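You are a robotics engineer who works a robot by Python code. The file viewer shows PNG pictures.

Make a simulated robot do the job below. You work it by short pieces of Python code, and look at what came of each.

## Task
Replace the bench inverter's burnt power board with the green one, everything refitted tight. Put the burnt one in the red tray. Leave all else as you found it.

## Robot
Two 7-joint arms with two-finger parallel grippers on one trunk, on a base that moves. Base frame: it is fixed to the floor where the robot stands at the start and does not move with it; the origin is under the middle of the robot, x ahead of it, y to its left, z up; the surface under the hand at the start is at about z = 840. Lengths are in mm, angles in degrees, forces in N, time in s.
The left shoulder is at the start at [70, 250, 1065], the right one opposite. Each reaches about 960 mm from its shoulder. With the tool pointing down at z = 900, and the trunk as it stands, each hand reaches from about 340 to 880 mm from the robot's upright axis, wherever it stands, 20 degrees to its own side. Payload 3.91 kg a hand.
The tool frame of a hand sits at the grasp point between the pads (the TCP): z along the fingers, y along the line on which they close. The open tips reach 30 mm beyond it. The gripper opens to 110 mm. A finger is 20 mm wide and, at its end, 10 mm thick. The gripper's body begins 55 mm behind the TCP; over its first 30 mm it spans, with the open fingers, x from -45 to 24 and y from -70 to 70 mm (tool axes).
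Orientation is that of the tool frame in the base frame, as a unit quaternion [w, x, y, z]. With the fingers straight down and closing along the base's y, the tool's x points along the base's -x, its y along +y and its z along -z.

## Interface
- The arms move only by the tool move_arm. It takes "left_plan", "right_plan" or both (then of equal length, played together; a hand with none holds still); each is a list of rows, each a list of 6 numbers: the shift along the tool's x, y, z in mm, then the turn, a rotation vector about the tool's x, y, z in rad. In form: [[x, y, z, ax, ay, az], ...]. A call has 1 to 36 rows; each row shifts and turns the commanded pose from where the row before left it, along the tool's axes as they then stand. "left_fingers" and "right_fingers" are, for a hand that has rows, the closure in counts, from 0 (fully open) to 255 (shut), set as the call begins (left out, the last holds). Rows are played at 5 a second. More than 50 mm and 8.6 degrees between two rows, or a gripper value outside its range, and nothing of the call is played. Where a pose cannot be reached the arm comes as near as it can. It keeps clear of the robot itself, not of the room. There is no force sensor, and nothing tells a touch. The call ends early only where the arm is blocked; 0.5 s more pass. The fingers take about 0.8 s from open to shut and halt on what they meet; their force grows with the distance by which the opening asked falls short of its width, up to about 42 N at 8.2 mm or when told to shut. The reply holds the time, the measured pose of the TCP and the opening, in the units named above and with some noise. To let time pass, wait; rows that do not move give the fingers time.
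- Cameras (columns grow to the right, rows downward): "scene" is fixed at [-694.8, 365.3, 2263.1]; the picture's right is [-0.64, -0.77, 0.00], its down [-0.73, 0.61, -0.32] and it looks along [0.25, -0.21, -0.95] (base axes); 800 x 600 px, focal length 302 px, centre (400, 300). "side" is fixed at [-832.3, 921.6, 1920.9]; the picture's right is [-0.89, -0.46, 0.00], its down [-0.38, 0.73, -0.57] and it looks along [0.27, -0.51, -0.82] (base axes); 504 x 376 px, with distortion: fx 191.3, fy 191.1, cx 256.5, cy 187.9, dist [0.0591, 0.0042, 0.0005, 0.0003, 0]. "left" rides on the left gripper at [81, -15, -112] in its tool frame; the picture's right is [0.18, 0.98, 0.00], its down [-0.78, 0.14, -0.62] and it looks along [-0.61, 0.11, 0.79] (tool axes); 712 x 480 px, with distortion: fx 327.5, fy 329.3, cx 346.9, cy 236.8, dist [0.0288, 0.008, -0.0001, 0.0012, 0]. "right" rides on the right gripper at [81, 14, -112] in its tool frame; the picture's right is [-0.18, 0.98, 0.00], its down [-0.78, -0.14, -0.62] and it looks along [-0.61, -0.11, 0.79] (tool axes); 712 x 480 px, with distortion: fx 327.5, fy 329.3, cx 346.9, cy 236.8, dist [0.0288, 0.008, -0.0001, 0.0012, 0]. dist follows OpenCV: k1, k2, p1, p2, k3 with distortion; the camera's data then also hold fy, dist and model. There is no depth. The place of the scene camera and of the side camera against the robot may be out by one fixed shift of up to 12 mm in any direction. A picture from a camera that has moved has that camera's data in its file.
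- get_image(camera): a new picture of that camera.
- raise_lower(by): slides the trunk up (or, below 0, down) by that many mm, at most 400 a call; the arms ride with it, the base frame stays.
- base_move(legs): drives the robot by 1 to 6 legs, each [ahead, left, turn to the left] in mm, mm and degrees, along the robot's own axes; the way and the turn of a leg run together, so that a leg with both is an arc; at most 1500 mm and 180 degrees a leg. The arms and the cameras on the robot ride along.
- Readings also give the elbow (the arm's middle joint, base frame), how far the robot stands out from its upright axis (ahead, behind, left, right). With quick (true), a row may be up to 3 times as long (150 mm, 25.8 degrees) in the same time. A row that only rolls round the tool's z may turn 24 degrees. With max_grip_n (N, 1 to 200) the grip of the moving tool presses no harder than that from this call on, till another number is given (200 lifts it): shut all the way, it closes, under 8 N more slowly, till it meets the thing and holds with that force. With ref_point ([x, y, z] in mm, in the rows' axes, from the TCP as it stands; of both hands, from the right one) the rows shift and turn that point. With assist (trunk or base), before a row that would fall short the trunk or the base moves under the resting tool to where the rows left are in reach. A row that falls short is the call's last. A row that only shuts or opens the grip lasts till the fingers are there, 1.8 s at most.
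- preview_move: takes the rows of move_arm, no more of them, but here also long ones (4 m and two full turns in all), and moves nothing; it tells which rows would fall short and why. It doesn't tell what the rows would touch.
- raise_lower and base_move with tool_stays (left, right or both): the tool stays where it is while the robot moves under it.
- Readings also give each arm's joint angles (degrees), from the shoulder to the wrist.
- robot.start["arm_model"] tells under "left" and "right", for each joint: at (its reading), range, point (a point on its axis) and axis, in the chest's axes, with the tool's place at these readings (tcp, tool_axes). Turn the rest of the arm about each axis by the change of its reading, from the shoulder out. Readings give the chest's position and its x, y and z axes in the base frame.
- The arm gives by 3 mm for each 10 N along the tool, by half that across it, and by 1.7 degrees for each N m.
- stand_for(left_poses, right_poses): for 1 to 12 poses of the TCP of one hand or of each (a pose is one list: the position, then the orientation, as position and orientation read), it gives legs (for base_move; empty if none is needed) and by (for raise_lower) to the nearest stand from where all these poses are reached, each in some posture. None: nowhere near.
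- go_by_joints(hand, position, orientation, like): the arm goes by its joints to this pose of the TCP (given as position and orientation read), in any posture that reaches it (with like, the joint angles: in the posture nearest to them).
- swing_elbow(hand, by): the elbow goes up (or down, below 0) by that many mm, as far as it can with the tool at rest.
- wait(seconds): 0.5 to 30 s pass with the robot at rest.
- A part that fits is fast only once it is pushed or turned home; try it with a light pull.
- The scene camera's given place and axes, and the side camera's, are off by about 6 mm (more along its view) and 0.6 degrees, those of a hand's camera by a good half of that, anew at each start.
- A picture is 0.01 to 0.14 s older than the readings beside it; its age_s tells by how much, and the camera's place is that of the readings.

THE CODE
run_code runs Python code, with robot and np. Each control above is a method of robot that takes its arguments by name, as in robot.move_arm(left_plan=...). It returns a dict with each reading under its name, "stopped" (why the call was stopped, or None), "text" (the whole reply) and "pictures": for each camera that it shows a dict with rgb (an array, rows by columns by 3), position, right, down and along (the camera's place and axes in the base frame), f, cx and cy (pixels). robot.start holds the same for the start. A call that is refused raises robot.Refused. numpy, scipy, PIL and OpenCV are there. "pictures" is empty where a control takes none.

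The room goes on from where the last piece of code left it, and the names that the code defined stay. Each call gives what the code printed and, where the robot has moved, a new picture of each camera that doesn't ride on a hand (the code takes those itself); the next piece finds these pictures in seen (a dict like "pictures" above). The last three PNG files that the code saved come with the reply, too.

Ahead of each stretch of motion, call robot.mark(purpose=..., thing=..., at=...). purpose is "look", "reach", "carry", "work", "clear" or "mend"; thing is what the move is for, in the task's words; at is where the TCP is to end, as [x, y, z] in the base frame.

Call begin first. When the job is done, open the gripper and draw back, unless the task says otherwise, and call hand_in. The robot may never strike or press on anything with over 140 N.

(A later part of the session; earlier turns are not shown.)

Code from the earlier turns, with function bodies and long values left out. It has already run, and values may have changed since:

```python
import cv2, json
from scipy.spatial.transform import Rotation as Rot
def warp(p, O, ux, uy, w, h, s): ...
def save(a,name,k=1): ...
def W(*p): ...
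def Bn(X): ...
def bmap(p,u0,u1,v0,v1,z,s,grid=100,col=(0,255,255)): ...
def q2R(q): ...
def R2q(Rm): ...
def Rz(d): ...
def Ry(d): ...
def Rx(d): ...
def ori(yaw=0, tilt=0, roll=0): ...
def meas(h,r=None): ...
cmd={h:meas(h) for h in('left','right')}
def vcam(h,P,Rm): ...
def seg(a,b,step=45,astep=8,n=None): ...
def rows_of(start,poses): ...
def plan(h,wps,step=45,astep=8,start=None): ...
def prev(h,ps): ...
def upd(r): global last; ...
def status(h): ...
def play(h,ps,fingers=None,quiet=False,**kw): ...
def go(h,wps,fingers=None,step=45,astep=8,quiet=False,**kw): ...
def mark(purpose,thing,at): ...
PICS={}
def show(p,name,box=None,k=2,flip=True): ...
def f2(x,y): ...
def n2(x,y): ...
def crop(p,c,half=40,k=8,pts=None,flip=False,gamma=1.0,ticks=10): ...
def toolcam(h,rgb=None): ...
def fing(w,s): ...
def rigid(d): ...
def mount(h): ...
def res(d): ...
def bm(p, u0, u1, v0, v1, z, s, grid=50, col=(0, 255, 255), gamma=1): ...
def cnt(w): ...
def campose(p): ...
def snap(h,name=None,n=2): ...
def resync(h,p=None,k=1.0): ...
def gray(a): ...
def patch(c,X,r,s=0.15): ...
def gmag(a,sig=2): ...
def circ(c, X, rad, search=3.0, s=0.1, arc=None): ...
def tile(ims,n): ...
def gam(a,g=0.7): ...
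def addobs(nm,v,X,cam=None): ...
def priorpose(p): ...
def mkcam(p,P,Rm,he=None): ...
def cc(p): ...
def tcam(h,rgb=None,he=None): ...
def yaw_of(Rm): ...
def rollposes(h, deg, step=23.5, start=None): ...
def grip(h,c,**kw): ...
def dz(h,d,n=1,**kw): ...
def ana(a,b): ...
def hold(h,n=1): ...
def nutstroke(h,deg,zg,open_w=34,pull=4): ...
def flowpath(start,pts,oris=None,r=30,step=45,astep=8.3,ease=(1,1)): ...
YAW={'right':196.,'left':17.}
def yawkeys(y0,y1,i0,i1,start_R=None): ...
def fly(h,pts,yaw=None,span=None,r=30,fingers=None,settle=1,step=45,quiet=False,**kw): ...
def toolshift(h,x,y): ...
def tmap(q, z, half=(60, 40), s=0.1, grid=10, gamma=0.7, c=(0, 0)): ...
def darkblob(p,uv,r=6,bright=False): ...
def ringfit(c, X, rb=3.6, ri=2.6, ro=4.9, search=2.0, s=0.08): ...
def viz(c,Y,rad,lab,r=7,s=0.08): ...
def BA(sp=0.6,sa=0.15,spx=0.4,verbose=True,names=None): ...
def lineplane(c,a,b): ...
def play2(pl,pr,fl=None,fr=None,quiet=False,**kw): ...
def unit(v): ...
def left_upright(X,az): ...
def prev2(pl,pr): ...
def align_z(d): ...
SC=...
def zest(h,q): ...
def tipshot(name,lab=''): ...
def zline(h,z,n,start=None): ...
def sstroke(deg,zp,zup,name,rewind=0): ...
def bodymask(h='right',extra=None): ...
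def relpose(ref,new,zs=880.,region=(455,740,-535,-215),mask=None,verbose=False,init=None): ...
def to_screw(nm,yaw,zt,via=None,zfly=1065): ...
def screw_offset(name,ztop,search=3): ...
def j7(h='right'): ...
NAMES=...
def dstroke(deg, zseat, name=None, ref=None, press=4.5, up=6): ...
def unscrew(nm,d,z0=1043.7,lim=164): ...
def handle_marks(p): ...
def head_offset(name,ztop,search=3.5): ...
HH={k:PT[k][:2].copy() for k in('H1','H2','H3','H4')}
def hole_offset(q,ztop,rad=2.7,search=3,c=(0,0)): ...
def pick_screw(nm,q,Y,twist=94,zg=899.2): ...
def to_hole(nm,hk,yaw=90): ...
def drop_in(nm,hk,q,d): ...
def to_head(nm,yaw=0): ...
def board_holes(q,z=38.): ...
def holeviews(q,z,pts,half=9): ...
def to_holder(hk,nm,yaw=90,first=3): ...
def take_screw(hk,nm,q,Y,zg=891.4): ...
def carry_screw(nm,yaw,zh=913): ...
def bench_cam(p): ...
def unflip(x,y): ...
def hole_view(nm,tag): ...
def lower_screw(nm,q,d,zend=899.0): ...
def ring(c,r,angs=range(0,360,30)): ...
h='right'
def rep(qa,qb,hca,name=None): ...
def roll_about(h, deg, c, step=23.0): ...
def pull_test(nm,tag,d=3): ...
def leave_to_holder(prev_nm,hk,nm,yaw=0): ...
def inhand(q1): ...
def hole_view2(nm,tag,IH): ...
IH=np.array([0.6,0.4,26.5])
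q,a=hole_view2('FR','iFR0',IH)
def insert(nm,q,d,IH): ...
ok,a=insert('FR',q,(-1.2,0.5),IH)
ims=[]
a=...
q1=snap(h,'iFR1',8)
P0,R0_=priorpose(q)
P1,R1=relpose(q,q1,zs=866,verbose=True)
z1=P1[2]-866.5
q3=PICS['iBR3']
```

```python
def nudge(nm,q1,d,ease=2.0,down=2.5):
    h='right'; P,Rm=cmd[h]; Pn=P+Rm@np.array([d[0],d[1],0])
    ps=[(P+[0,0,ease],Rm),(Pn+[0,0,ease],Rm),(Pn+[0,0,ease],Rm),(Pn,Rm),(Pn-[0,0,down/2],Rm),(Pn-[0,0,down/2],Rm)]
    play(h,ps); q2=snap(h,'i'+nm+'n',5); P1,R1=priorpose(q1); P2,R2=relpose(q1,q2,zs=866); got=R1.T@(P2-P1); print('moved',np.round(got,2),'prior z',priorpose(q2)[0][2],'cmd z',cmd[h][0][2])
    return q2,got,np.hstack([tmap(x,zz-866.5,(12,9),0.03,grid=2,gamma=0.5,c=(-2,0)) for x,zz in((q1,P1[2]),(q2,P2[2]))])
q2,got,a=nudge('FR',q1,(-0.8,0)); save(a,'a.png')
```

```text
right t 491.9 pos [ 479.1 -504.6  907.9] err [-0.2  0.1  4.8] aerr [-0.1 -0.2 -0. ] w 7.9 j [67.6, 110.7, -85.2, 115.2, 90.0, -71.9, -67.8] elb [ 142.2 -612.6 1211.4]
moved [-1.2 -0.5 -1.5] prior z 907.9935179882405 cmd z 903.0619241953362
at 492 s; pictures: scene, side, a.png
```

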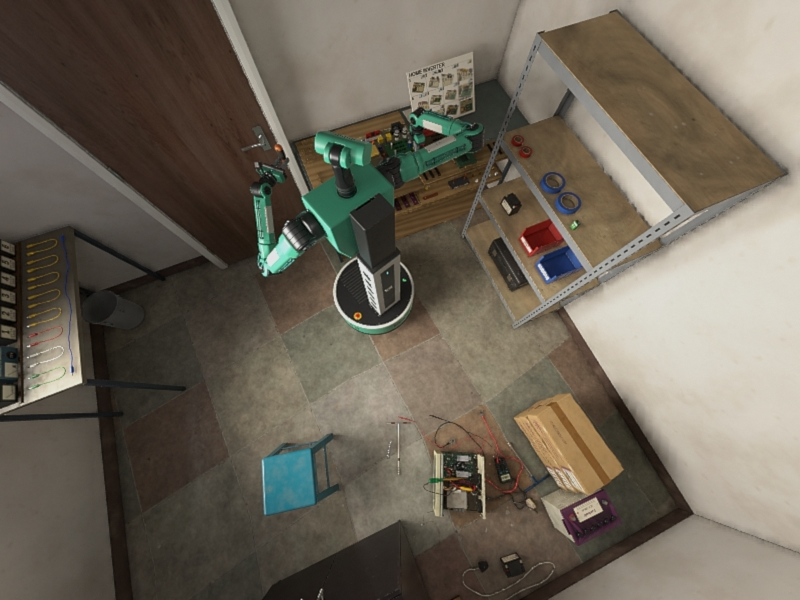

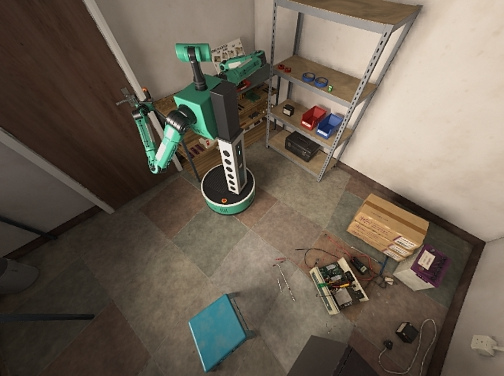

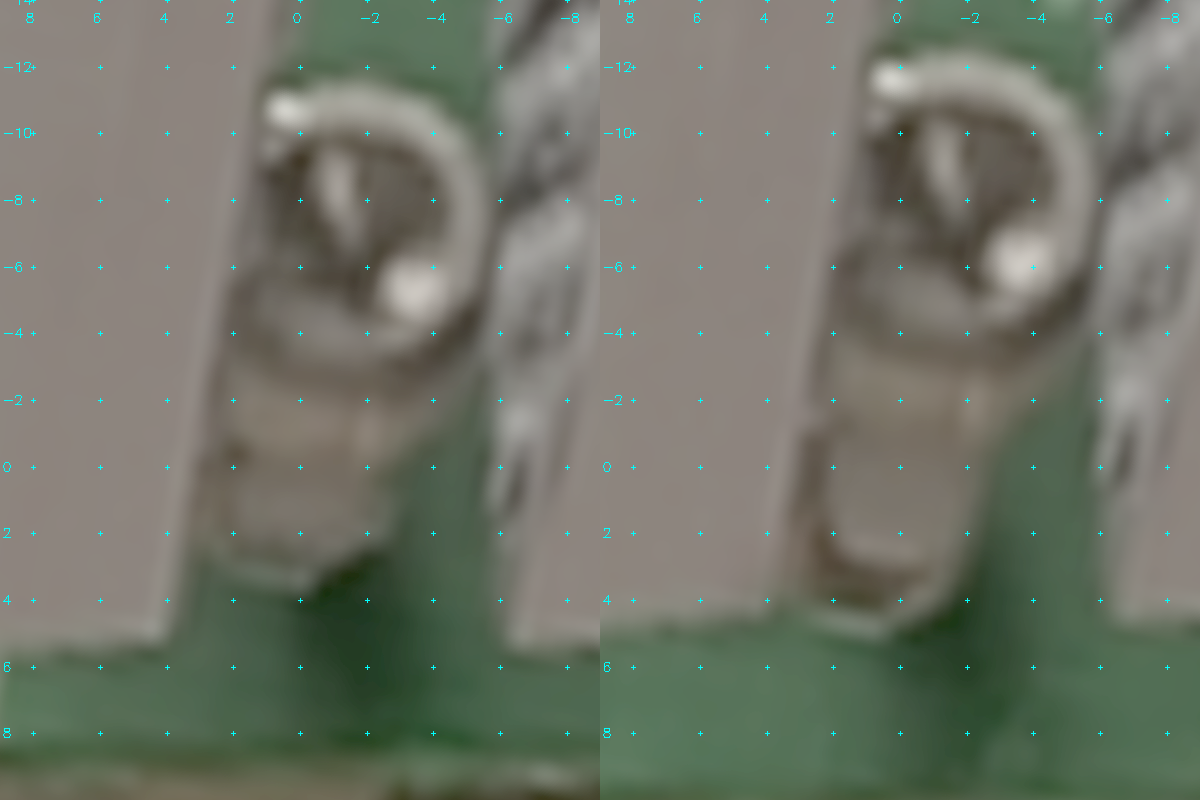

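```python
P,Rm=cmd[h]; Pn=P+Rm@np.array([0.3,1.0,0])
ps=[(np.array([P[0],P[1],907.3]),Rm)]+[(np.array([Pn[0],Pn[1],z]),Rm) for z in(907.3,907.3,906,904.8,903.8,903.8)]
play(h,ps)
def look(qa,tag):
    qb=snap(h,tag,5); P1,R1=priorpose(qa); P2,R2=relpose(qa,qb,zs=866); got=R1.T@(P2-P1); print('moved',np.round(got,2),'prior z',round(priorpose(qb)[0][2],2),'cmd z',round(cmd[h][0][2],2))
    save(np.hstack([tmap(x,zz-866.5,(12,9),0.03,grid=2,gamma=0.5,c=(-2,0)) for x,zz in((qa,P1[2]),(qb,P2[2]))]),'a.png'); return qb
q3=look(q2,'iFR3')
```

```text
right t 493.4 pos [ 478.4 -505.2  907.3] err [ 0.1 -0.2  3.5] aerr [-0.1 -0.2 -0. ] w 7.9 j [67.4, 110.9, -85.1, 115.4, 90.0, -71.7, -67.9] elb [ 144.9 -616.1 1213.6]
moved [ 0.7  1.5 -0.4] prior z 907.77 cmd z 903.8
at 493 s; pictures: scene, side, a.png
```

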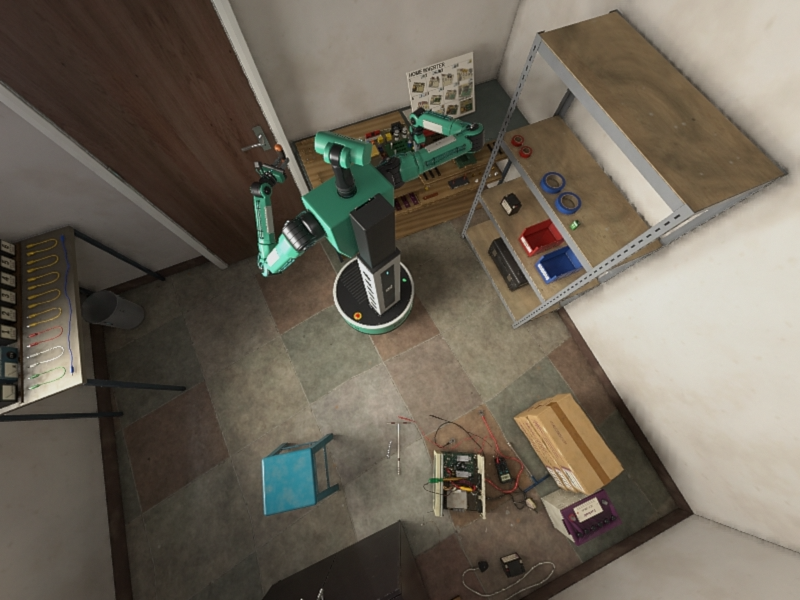

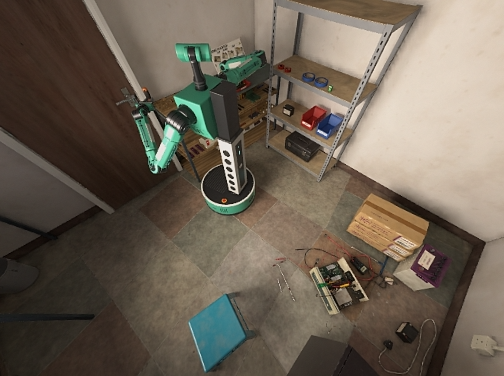

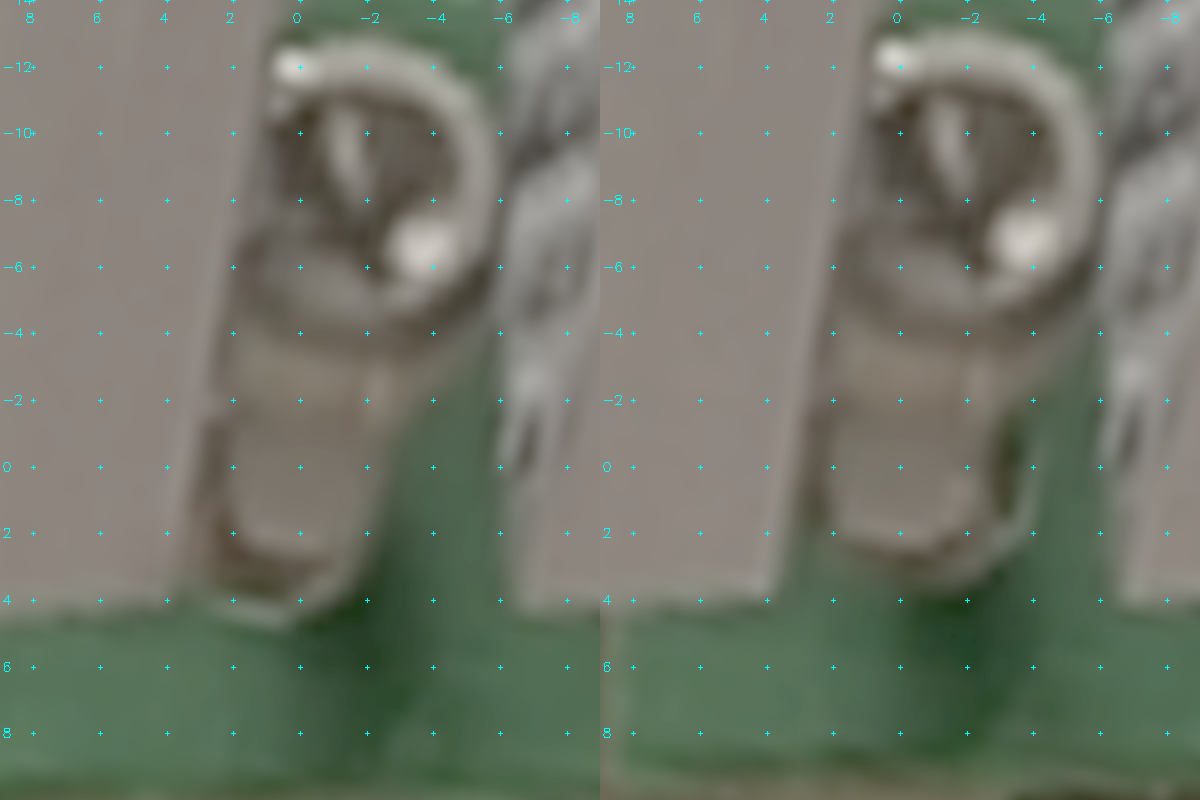

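```python
P,Rm=cmd[h]
ps=[(P+Rm@np.array([-0.1*k,-0.45*k,0]),Rm) for k in(1,2,2)]
play(h,ps); q4=look(q3,'iFR4')
```

```text
right t 494.1 pos [ 479.5 -505.4  909.2] err [ 0.3 -0.6  5.4] aerr [-0.1 -0.  -0. ] w 7.9 j [67.4, 110.7, -85.0, 115.2, 90.1, -72.0, -67.8] elb [ 142.8 -615.1 1210.2]
moved [-0.  -0.2 -0.1] prior z 909.03 cmd z 903.8
at 494 s; pictures: scene, side, a.png
```

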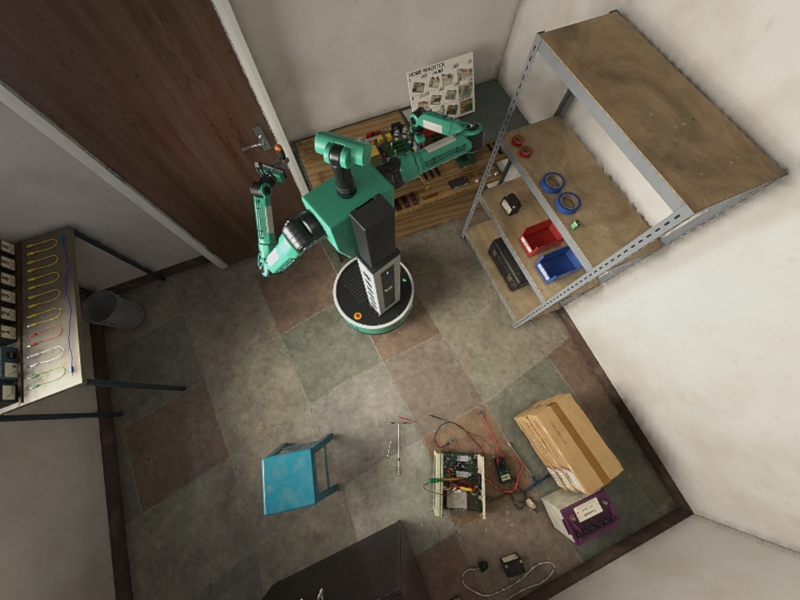

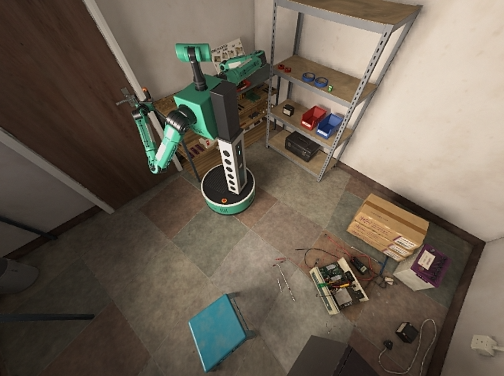

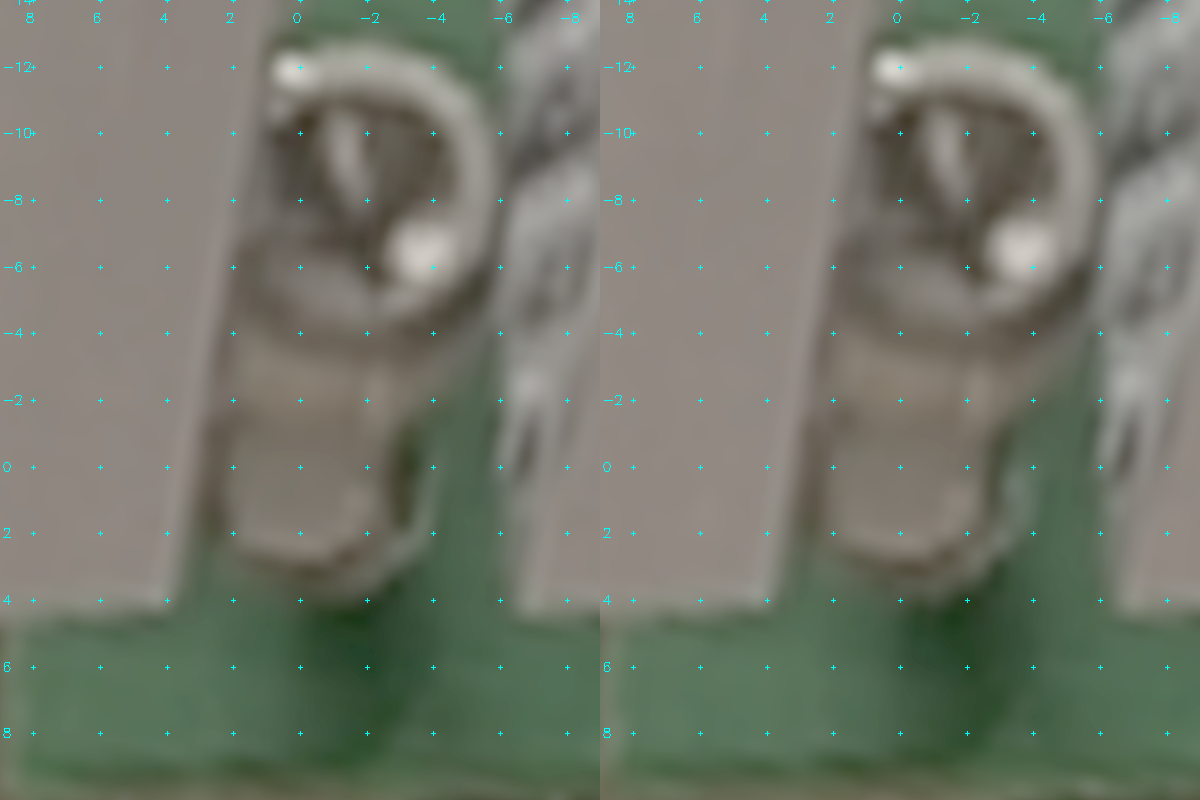

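```python
def wiggle(c,z,r=0.8,n=6,a0=200):
    P,Rm=cmd[h]; C_=P+Rm@np.array([c[0],c[1],0]); C_[2]=z
    ps=[(C_+Rm@np.array([r*np.cos(t),r*np.sin(t),0]),Rm) for t in np.radians(a0+np.arange(n+1)*360/n)]+[(C_,Rm)]*2
    play(h,ps)
wiggle((-0.25,0.3),904.5); q5=look(q4,'iFR5')
```

```text
right t 496.0 pos [ 479.6 -504.9  909.3] err [ 0.7 -0.3  4.8] aerr [-0.1 -0.2 -0. ] w 7.9 j [67.3, 110.8, -85.0, 115.4, 90.0, -71.7, -67.7] elb [ 143.2 -617.1 1214. ]
moved [-0.6 -1.   0.1] prior z 909.2 cmd z 904.5
at 496 s; pictures: scene, side, a.png
```

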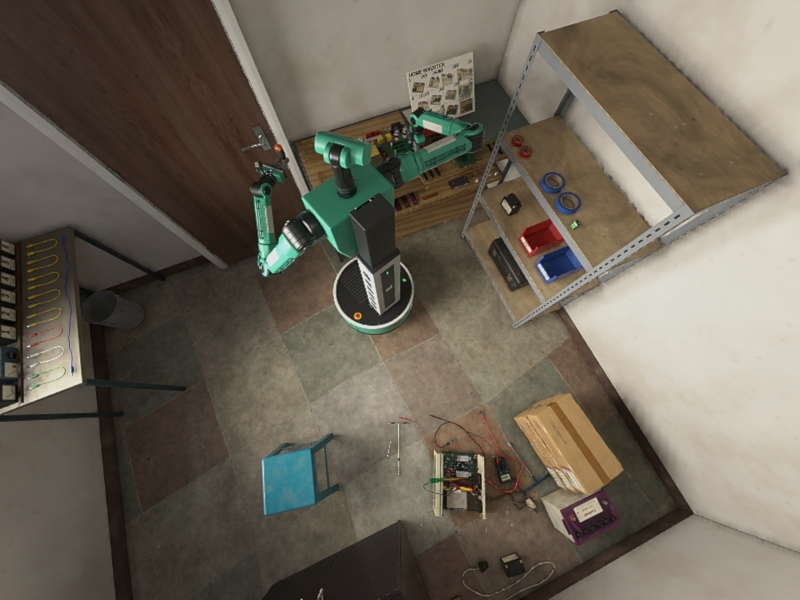

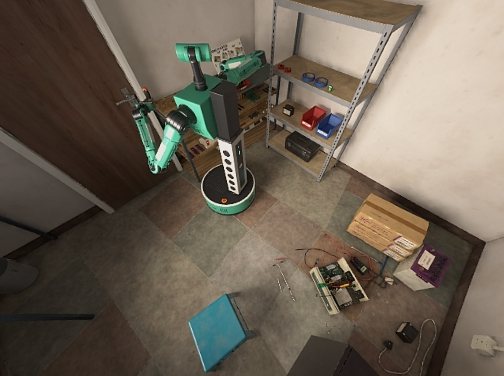

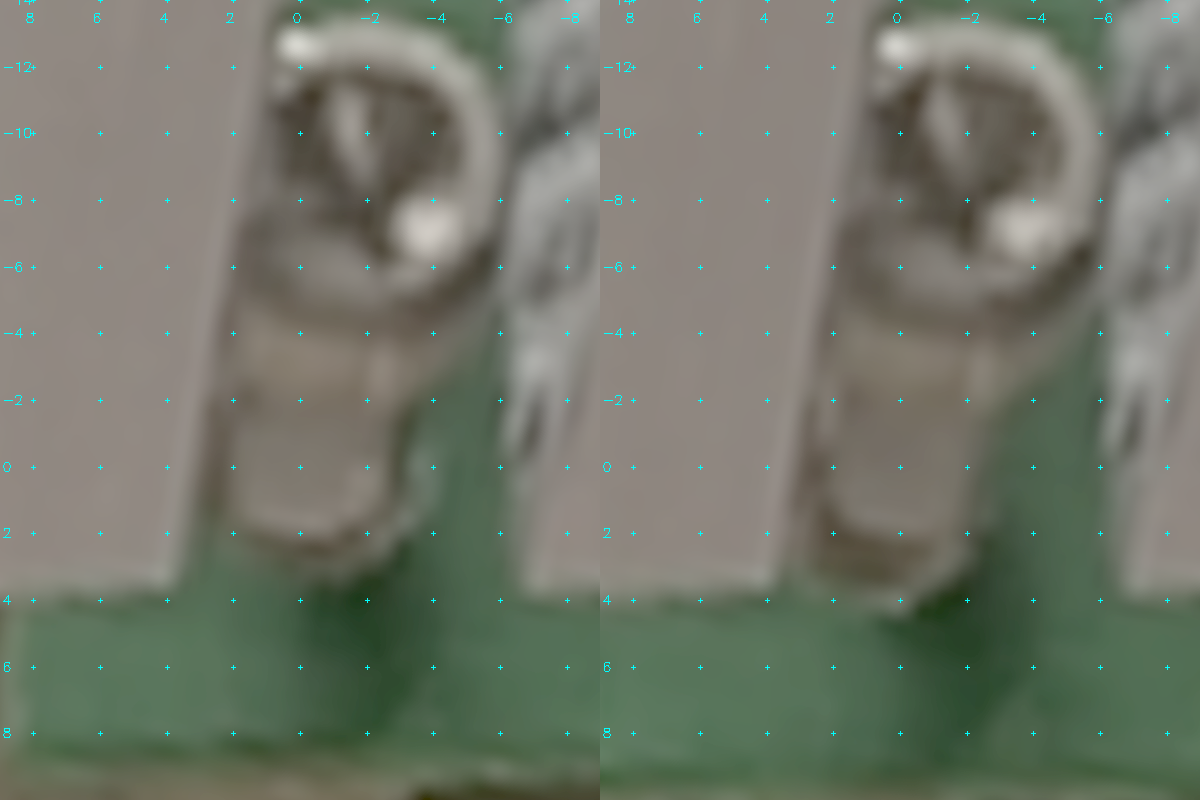

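```python
P,Rm=cmd[h]; Pn=P+Rm@np.array([1.3,-0.35,0])
ps=[(np.array([P[0],P[1],z]),Rm) for z in(907.5,910)]+[(np.array([Pn[0],Pn[1],z]),Rm) for z in(910,909.2,909.2)]
play(h,ps); q6=look(q5,'iFR6')
```

```text
right t 497.5 pos [ 479.8 -505.1  910.5] err [0.6 0.7 1.3] aerr [ 0.  -0.1 -0. ] w 7.9 j [67.3, 111.0, -84.5, 115.3, 90.4, -72.3, -68.0] elb [ 144.7 -613.2 1214.4]
moved [ 1.   0.2 -2. ] prior z 910.84 cmd z 909.2
at 497 s; pictures: scene, side, a.png
```

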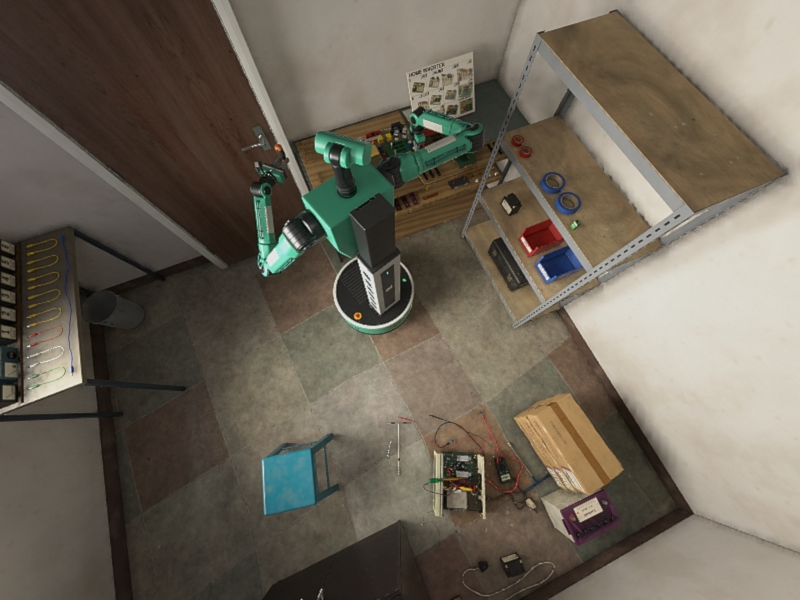

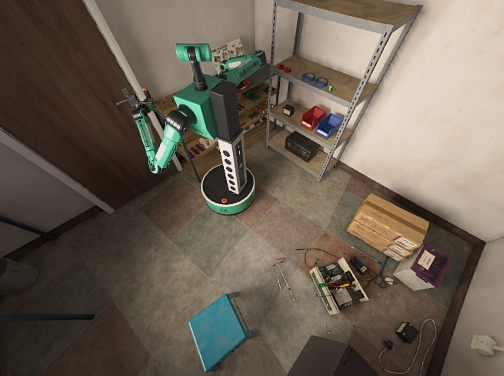

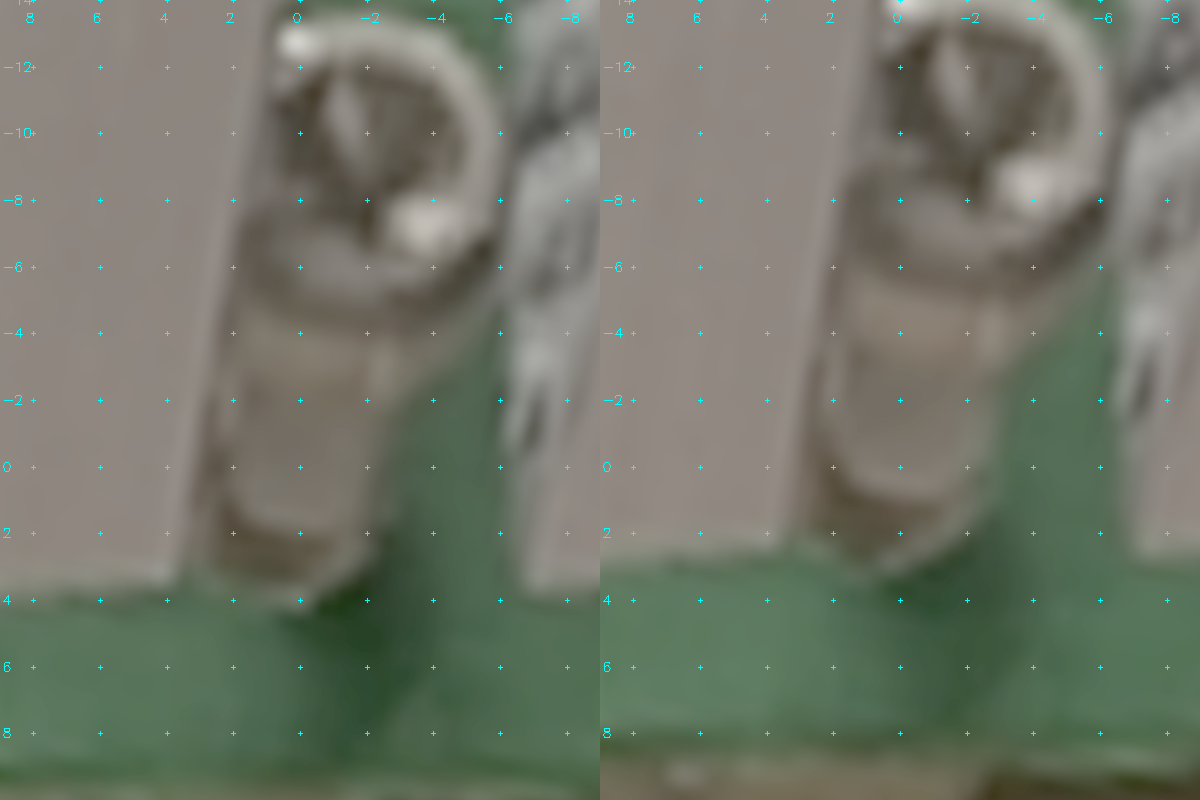

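```python
P6,R6=priorpose(q6)
for k in ['iFR0','iFR1','iFRn','iFR3','iFR4','iFR5']:
    Pk,Rk=relpose(q6,PICS[k],zs=866.5); e=R6.T@(Pk+Rk@np.array([0.4,0.3,41.5])-P6)-np.array([0.4,0.3,41.5])
    print(k,'end rel. to now',np.round(e,2),'cmd rel',np.round(R6.T@(PICS[k]['cmd'][0]-q6['cmd'][0]),2),'prior',np.round(R6.T@(priorpose(PICS[k])[0]-P6),2))
save(np.hstack([crop(PICS[k],(341,190),(10,20),12,gamma=0.6,ticks=5)[::-1,::-1] for k in ['iFR0','iFR1','iFRn','iFR3','iFR4','iFR5','iFR6']]),'a.png')
```

```text
iFR0 end rel. to now [ 0.8 -0.3  1.6] cmd rel [ 0.2  0.1 -1.8] prior [ 1.5 -0.   2.4]
iFR1 end rel. to now [0.1 0.4 4.2] cmd rel [-0.4 -0.1  4.9] prior [-0.5  0.8  5. ]
iFRn end rel. to now [-0.9 -0.2  2.3] cmd rel [-1.2 -0.1  6.1] prior [-1.   0.8  2.9]
iFR3 end rel. to now [-0.7  1.1  2.5] cmd rel [-0.9  0.9  5.4] prior [-0.7  1.3  3.1]
iFR4 end rel. to now [-0.5  1.   1.9] cmd rel [-1.1  0.1  5.4] prior [-0.6  0.2  1.8]
iFR5 end rel. to now [-1.  -0.1  2.1] cmd rel [-1.3  0.3  4.7] prior [-1.1  1.   1.6]
at 497 s; pictures: a.png
```

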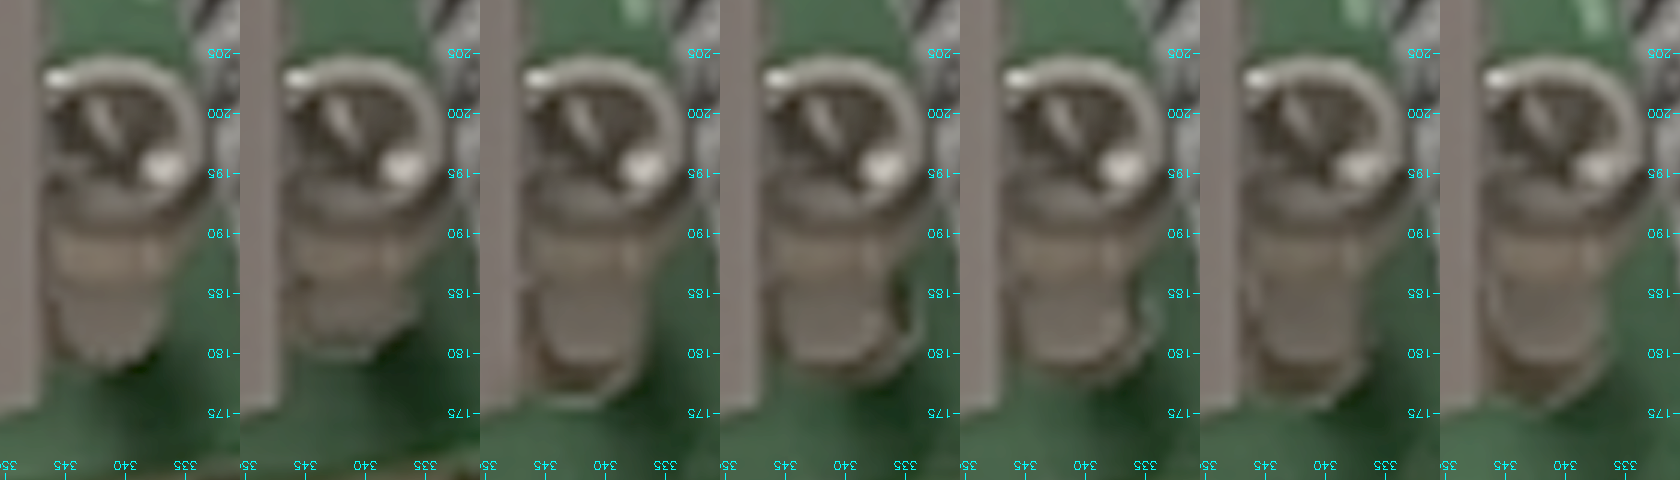

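```python
P,Rm=cmd[h]; Pn=P+Rm@np.array([0.3,0.3,0])
ps=[(Pn-[0,0,d],Rm) for d in(0,1.5,3,5,7,7)]
play(h,ps); q7=look(q6,'iFR7')
```

```text
right t 498.8 pos [ 480.3 -505.2  903.6] err [1.4 0.9 1.4] aerr [ 0.  -0.1 -0. ] w 7.9 j [66.9, 110.6, -85.2, 115.1, 90.0, -71.2, -67.9] elb [ 145.3 -617.4 1216. ]
moved [-0.   0.   6.5] prior z 903.54 cmd z 902.2
at 499 s; pictures: scene, side, a.png
```

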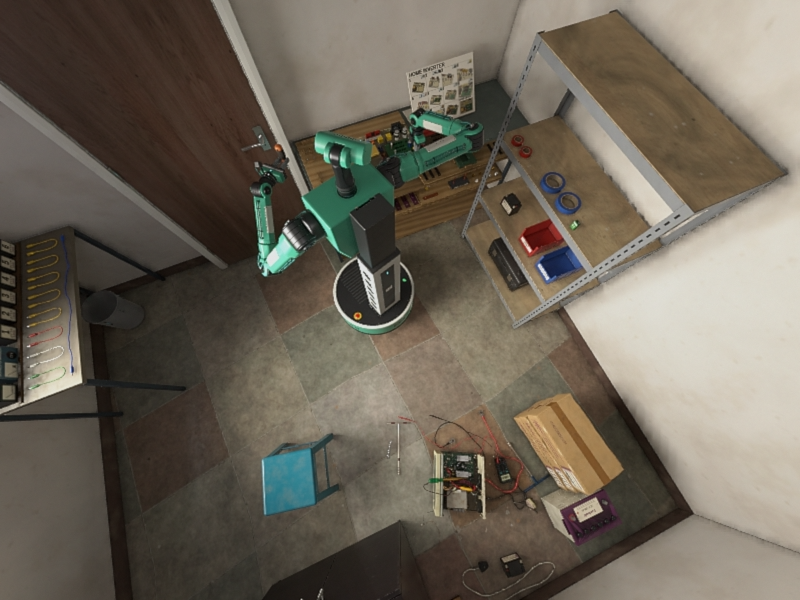

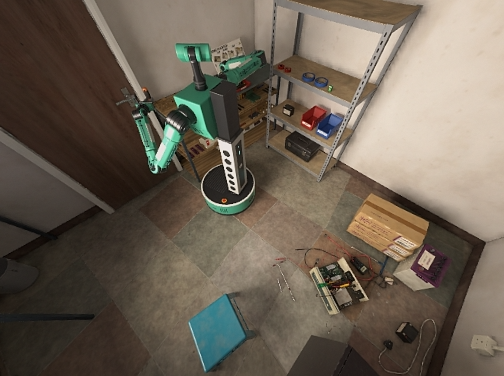

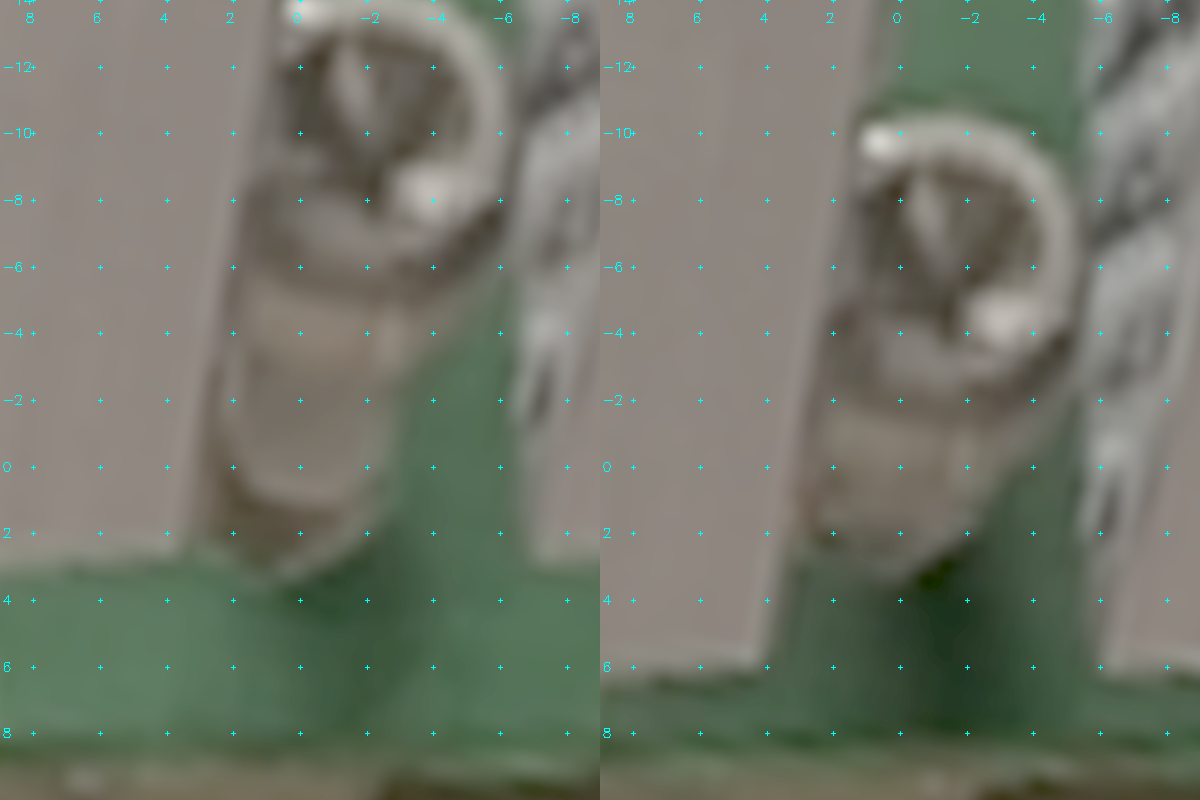

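```python
mark('work',NAMES['FR'],cmd[h][0]-[0,0,4])
def start_turn(nm,down,lim=160):
    ps=zline(h,cmd[h][0][2]-down,2); ps+=[ps[-1]]; deg=-(lim-j7()); ps+=rollposes(h,deg,start=ps[-1]); play(h,ps+[ps[-1]]); YAW[h]+=deg
    up,b=pull_test(nm,'t'+nm,3.5); save(b,'a.png'); print('z',priorpose(PICS['t'+nm+'a'])[0][2]); return up
up=start_turn('FR',4.4)
```

```text
right t 502.1 pos [ 479.6 -507.4  900.7] err [ 0.7 -1.2  2.9] aerr [0.1 0.2 0.2] w 7.9 j [66.0, 110.5, -84.9, 114.9, 90.2, -70.9, 159.6] elb [ 144.7 -616.5 1214.4]
pull 3.5 rose 0.01
z 900.406542656232
at 503 s; pictures: scene, side, a.png
```

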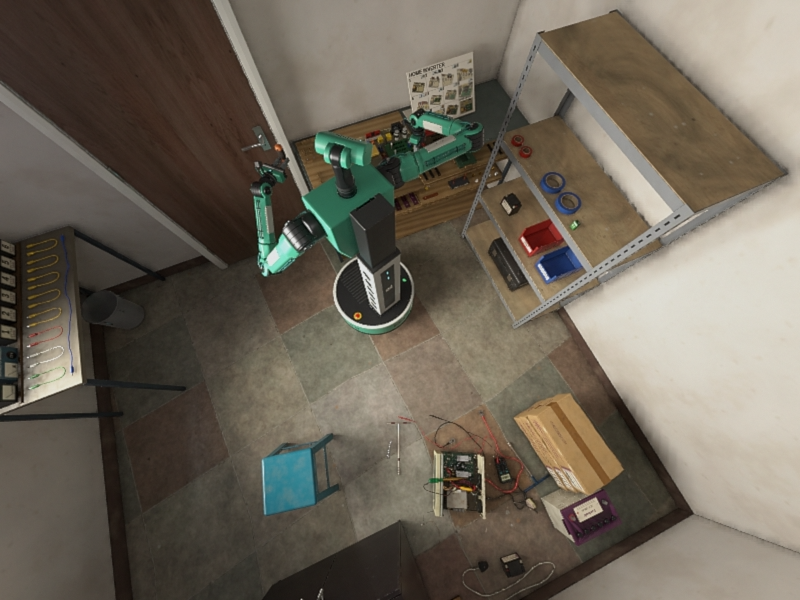

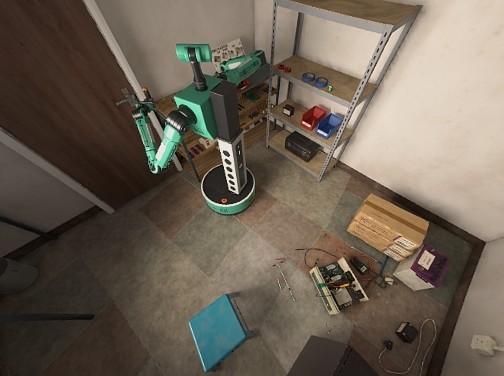

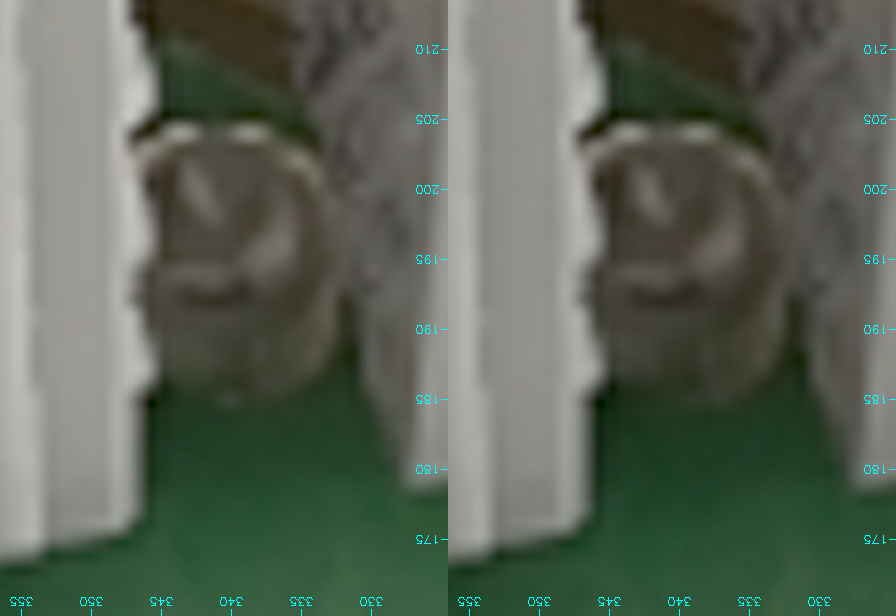

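```python
q,Y,a=leave_to_holder('FR','H2','FL'); save(a,'a.png')
P_,R_=priorpose(q); print(P_, 'expected',R_.T@(np.array([*HH['H2'],865.3])-P_))
```

```text
right t 509.2 pos [675.9  64.1 905.3] err [ 0.  -0.4  1.3] aerr [ 0.1 -0.1 -0. ] w 13.0 j [77.0, 28.1, -79.3, 82.8, 77.8, -92.6, 70.2] elb [ 527.7 -282.4 1082. ]
H2p0 head in tool [ 0.  -0.6 40.5]
[675.4  64.1 905.8] expected [-0.4  0.2 40.5]
at 509 s; pictures: scene, side, a.png
```

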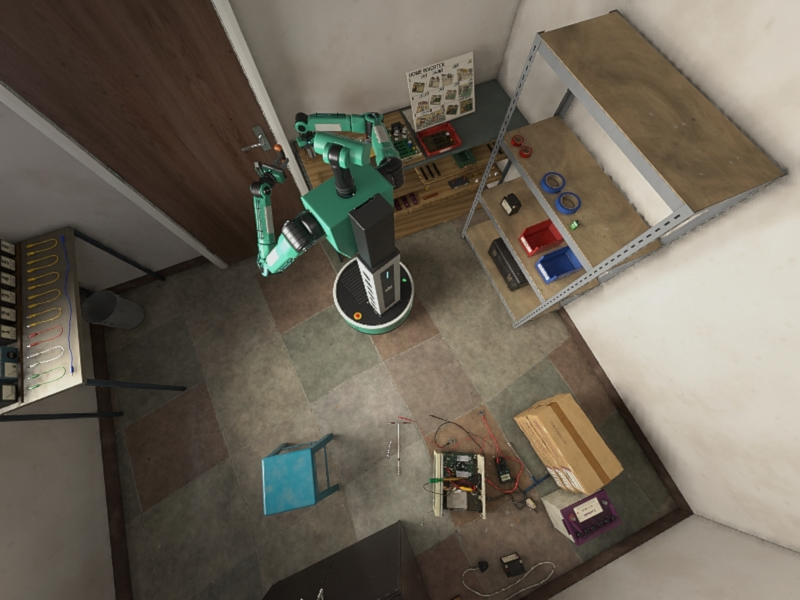

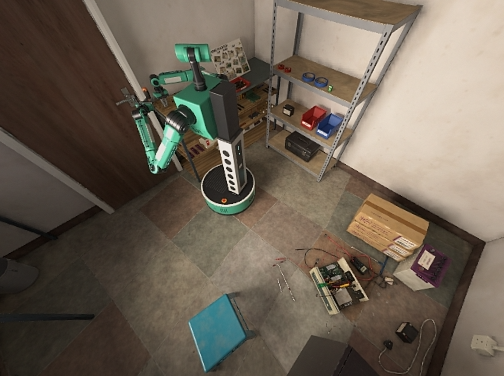

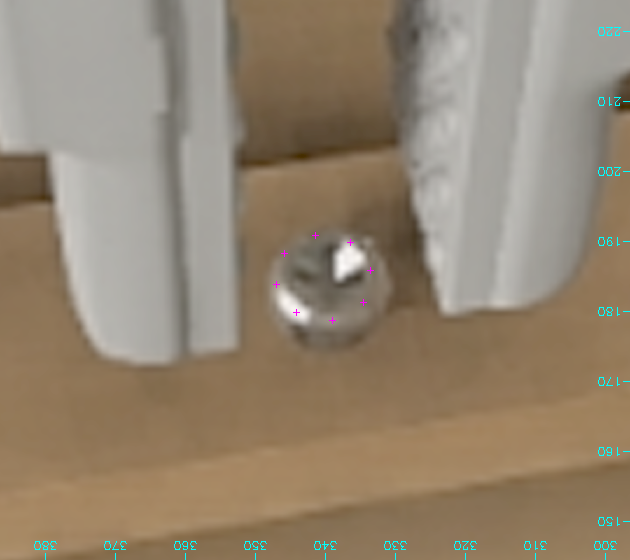

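```python
a=take_screw('H2','FL',q,(0.2,-1.2),891.0)
IH,a=inhand(PICS['H2p1'])
ps=carry_screw('FL',90,914); play('right',ps+[ps[-1]]); YAW['right']=90
q,b=hole_view2('FL','iFL0',IH); save(b,'a.png'); save(a,'b.png'); show(q,'c.png',k=2)
```

```text
right t 510.7 pos [675.   64.5 892.9] err [-0.3  1.5  1.9] aerr [ 0.  0. -0.] w 8.1 j [75.8, 28.1, -79.6, 82.5, 77.0, -91.6, 70.0] elb [ 523.8 -276.7 1077.8]
in hand [-1.1  2.3 26.8]
right t 515.4 pos [ 480.4 -354.2  914.9] err [ 1.5 -0.1  0.9] aerr [ 0.  -0.2  0.3] w 8.0 j [68.1, 98.6, -80.7, 129.1, 84.5, -78.2, -41.9] elb [ 221.6 -610.3 1182.9]
expected hole [ 0.2  1.2 48.7] screw end [-1.1  2.3 41.8]
at 515 s; pictures: scene, side, a.png, b.png, c.png
```

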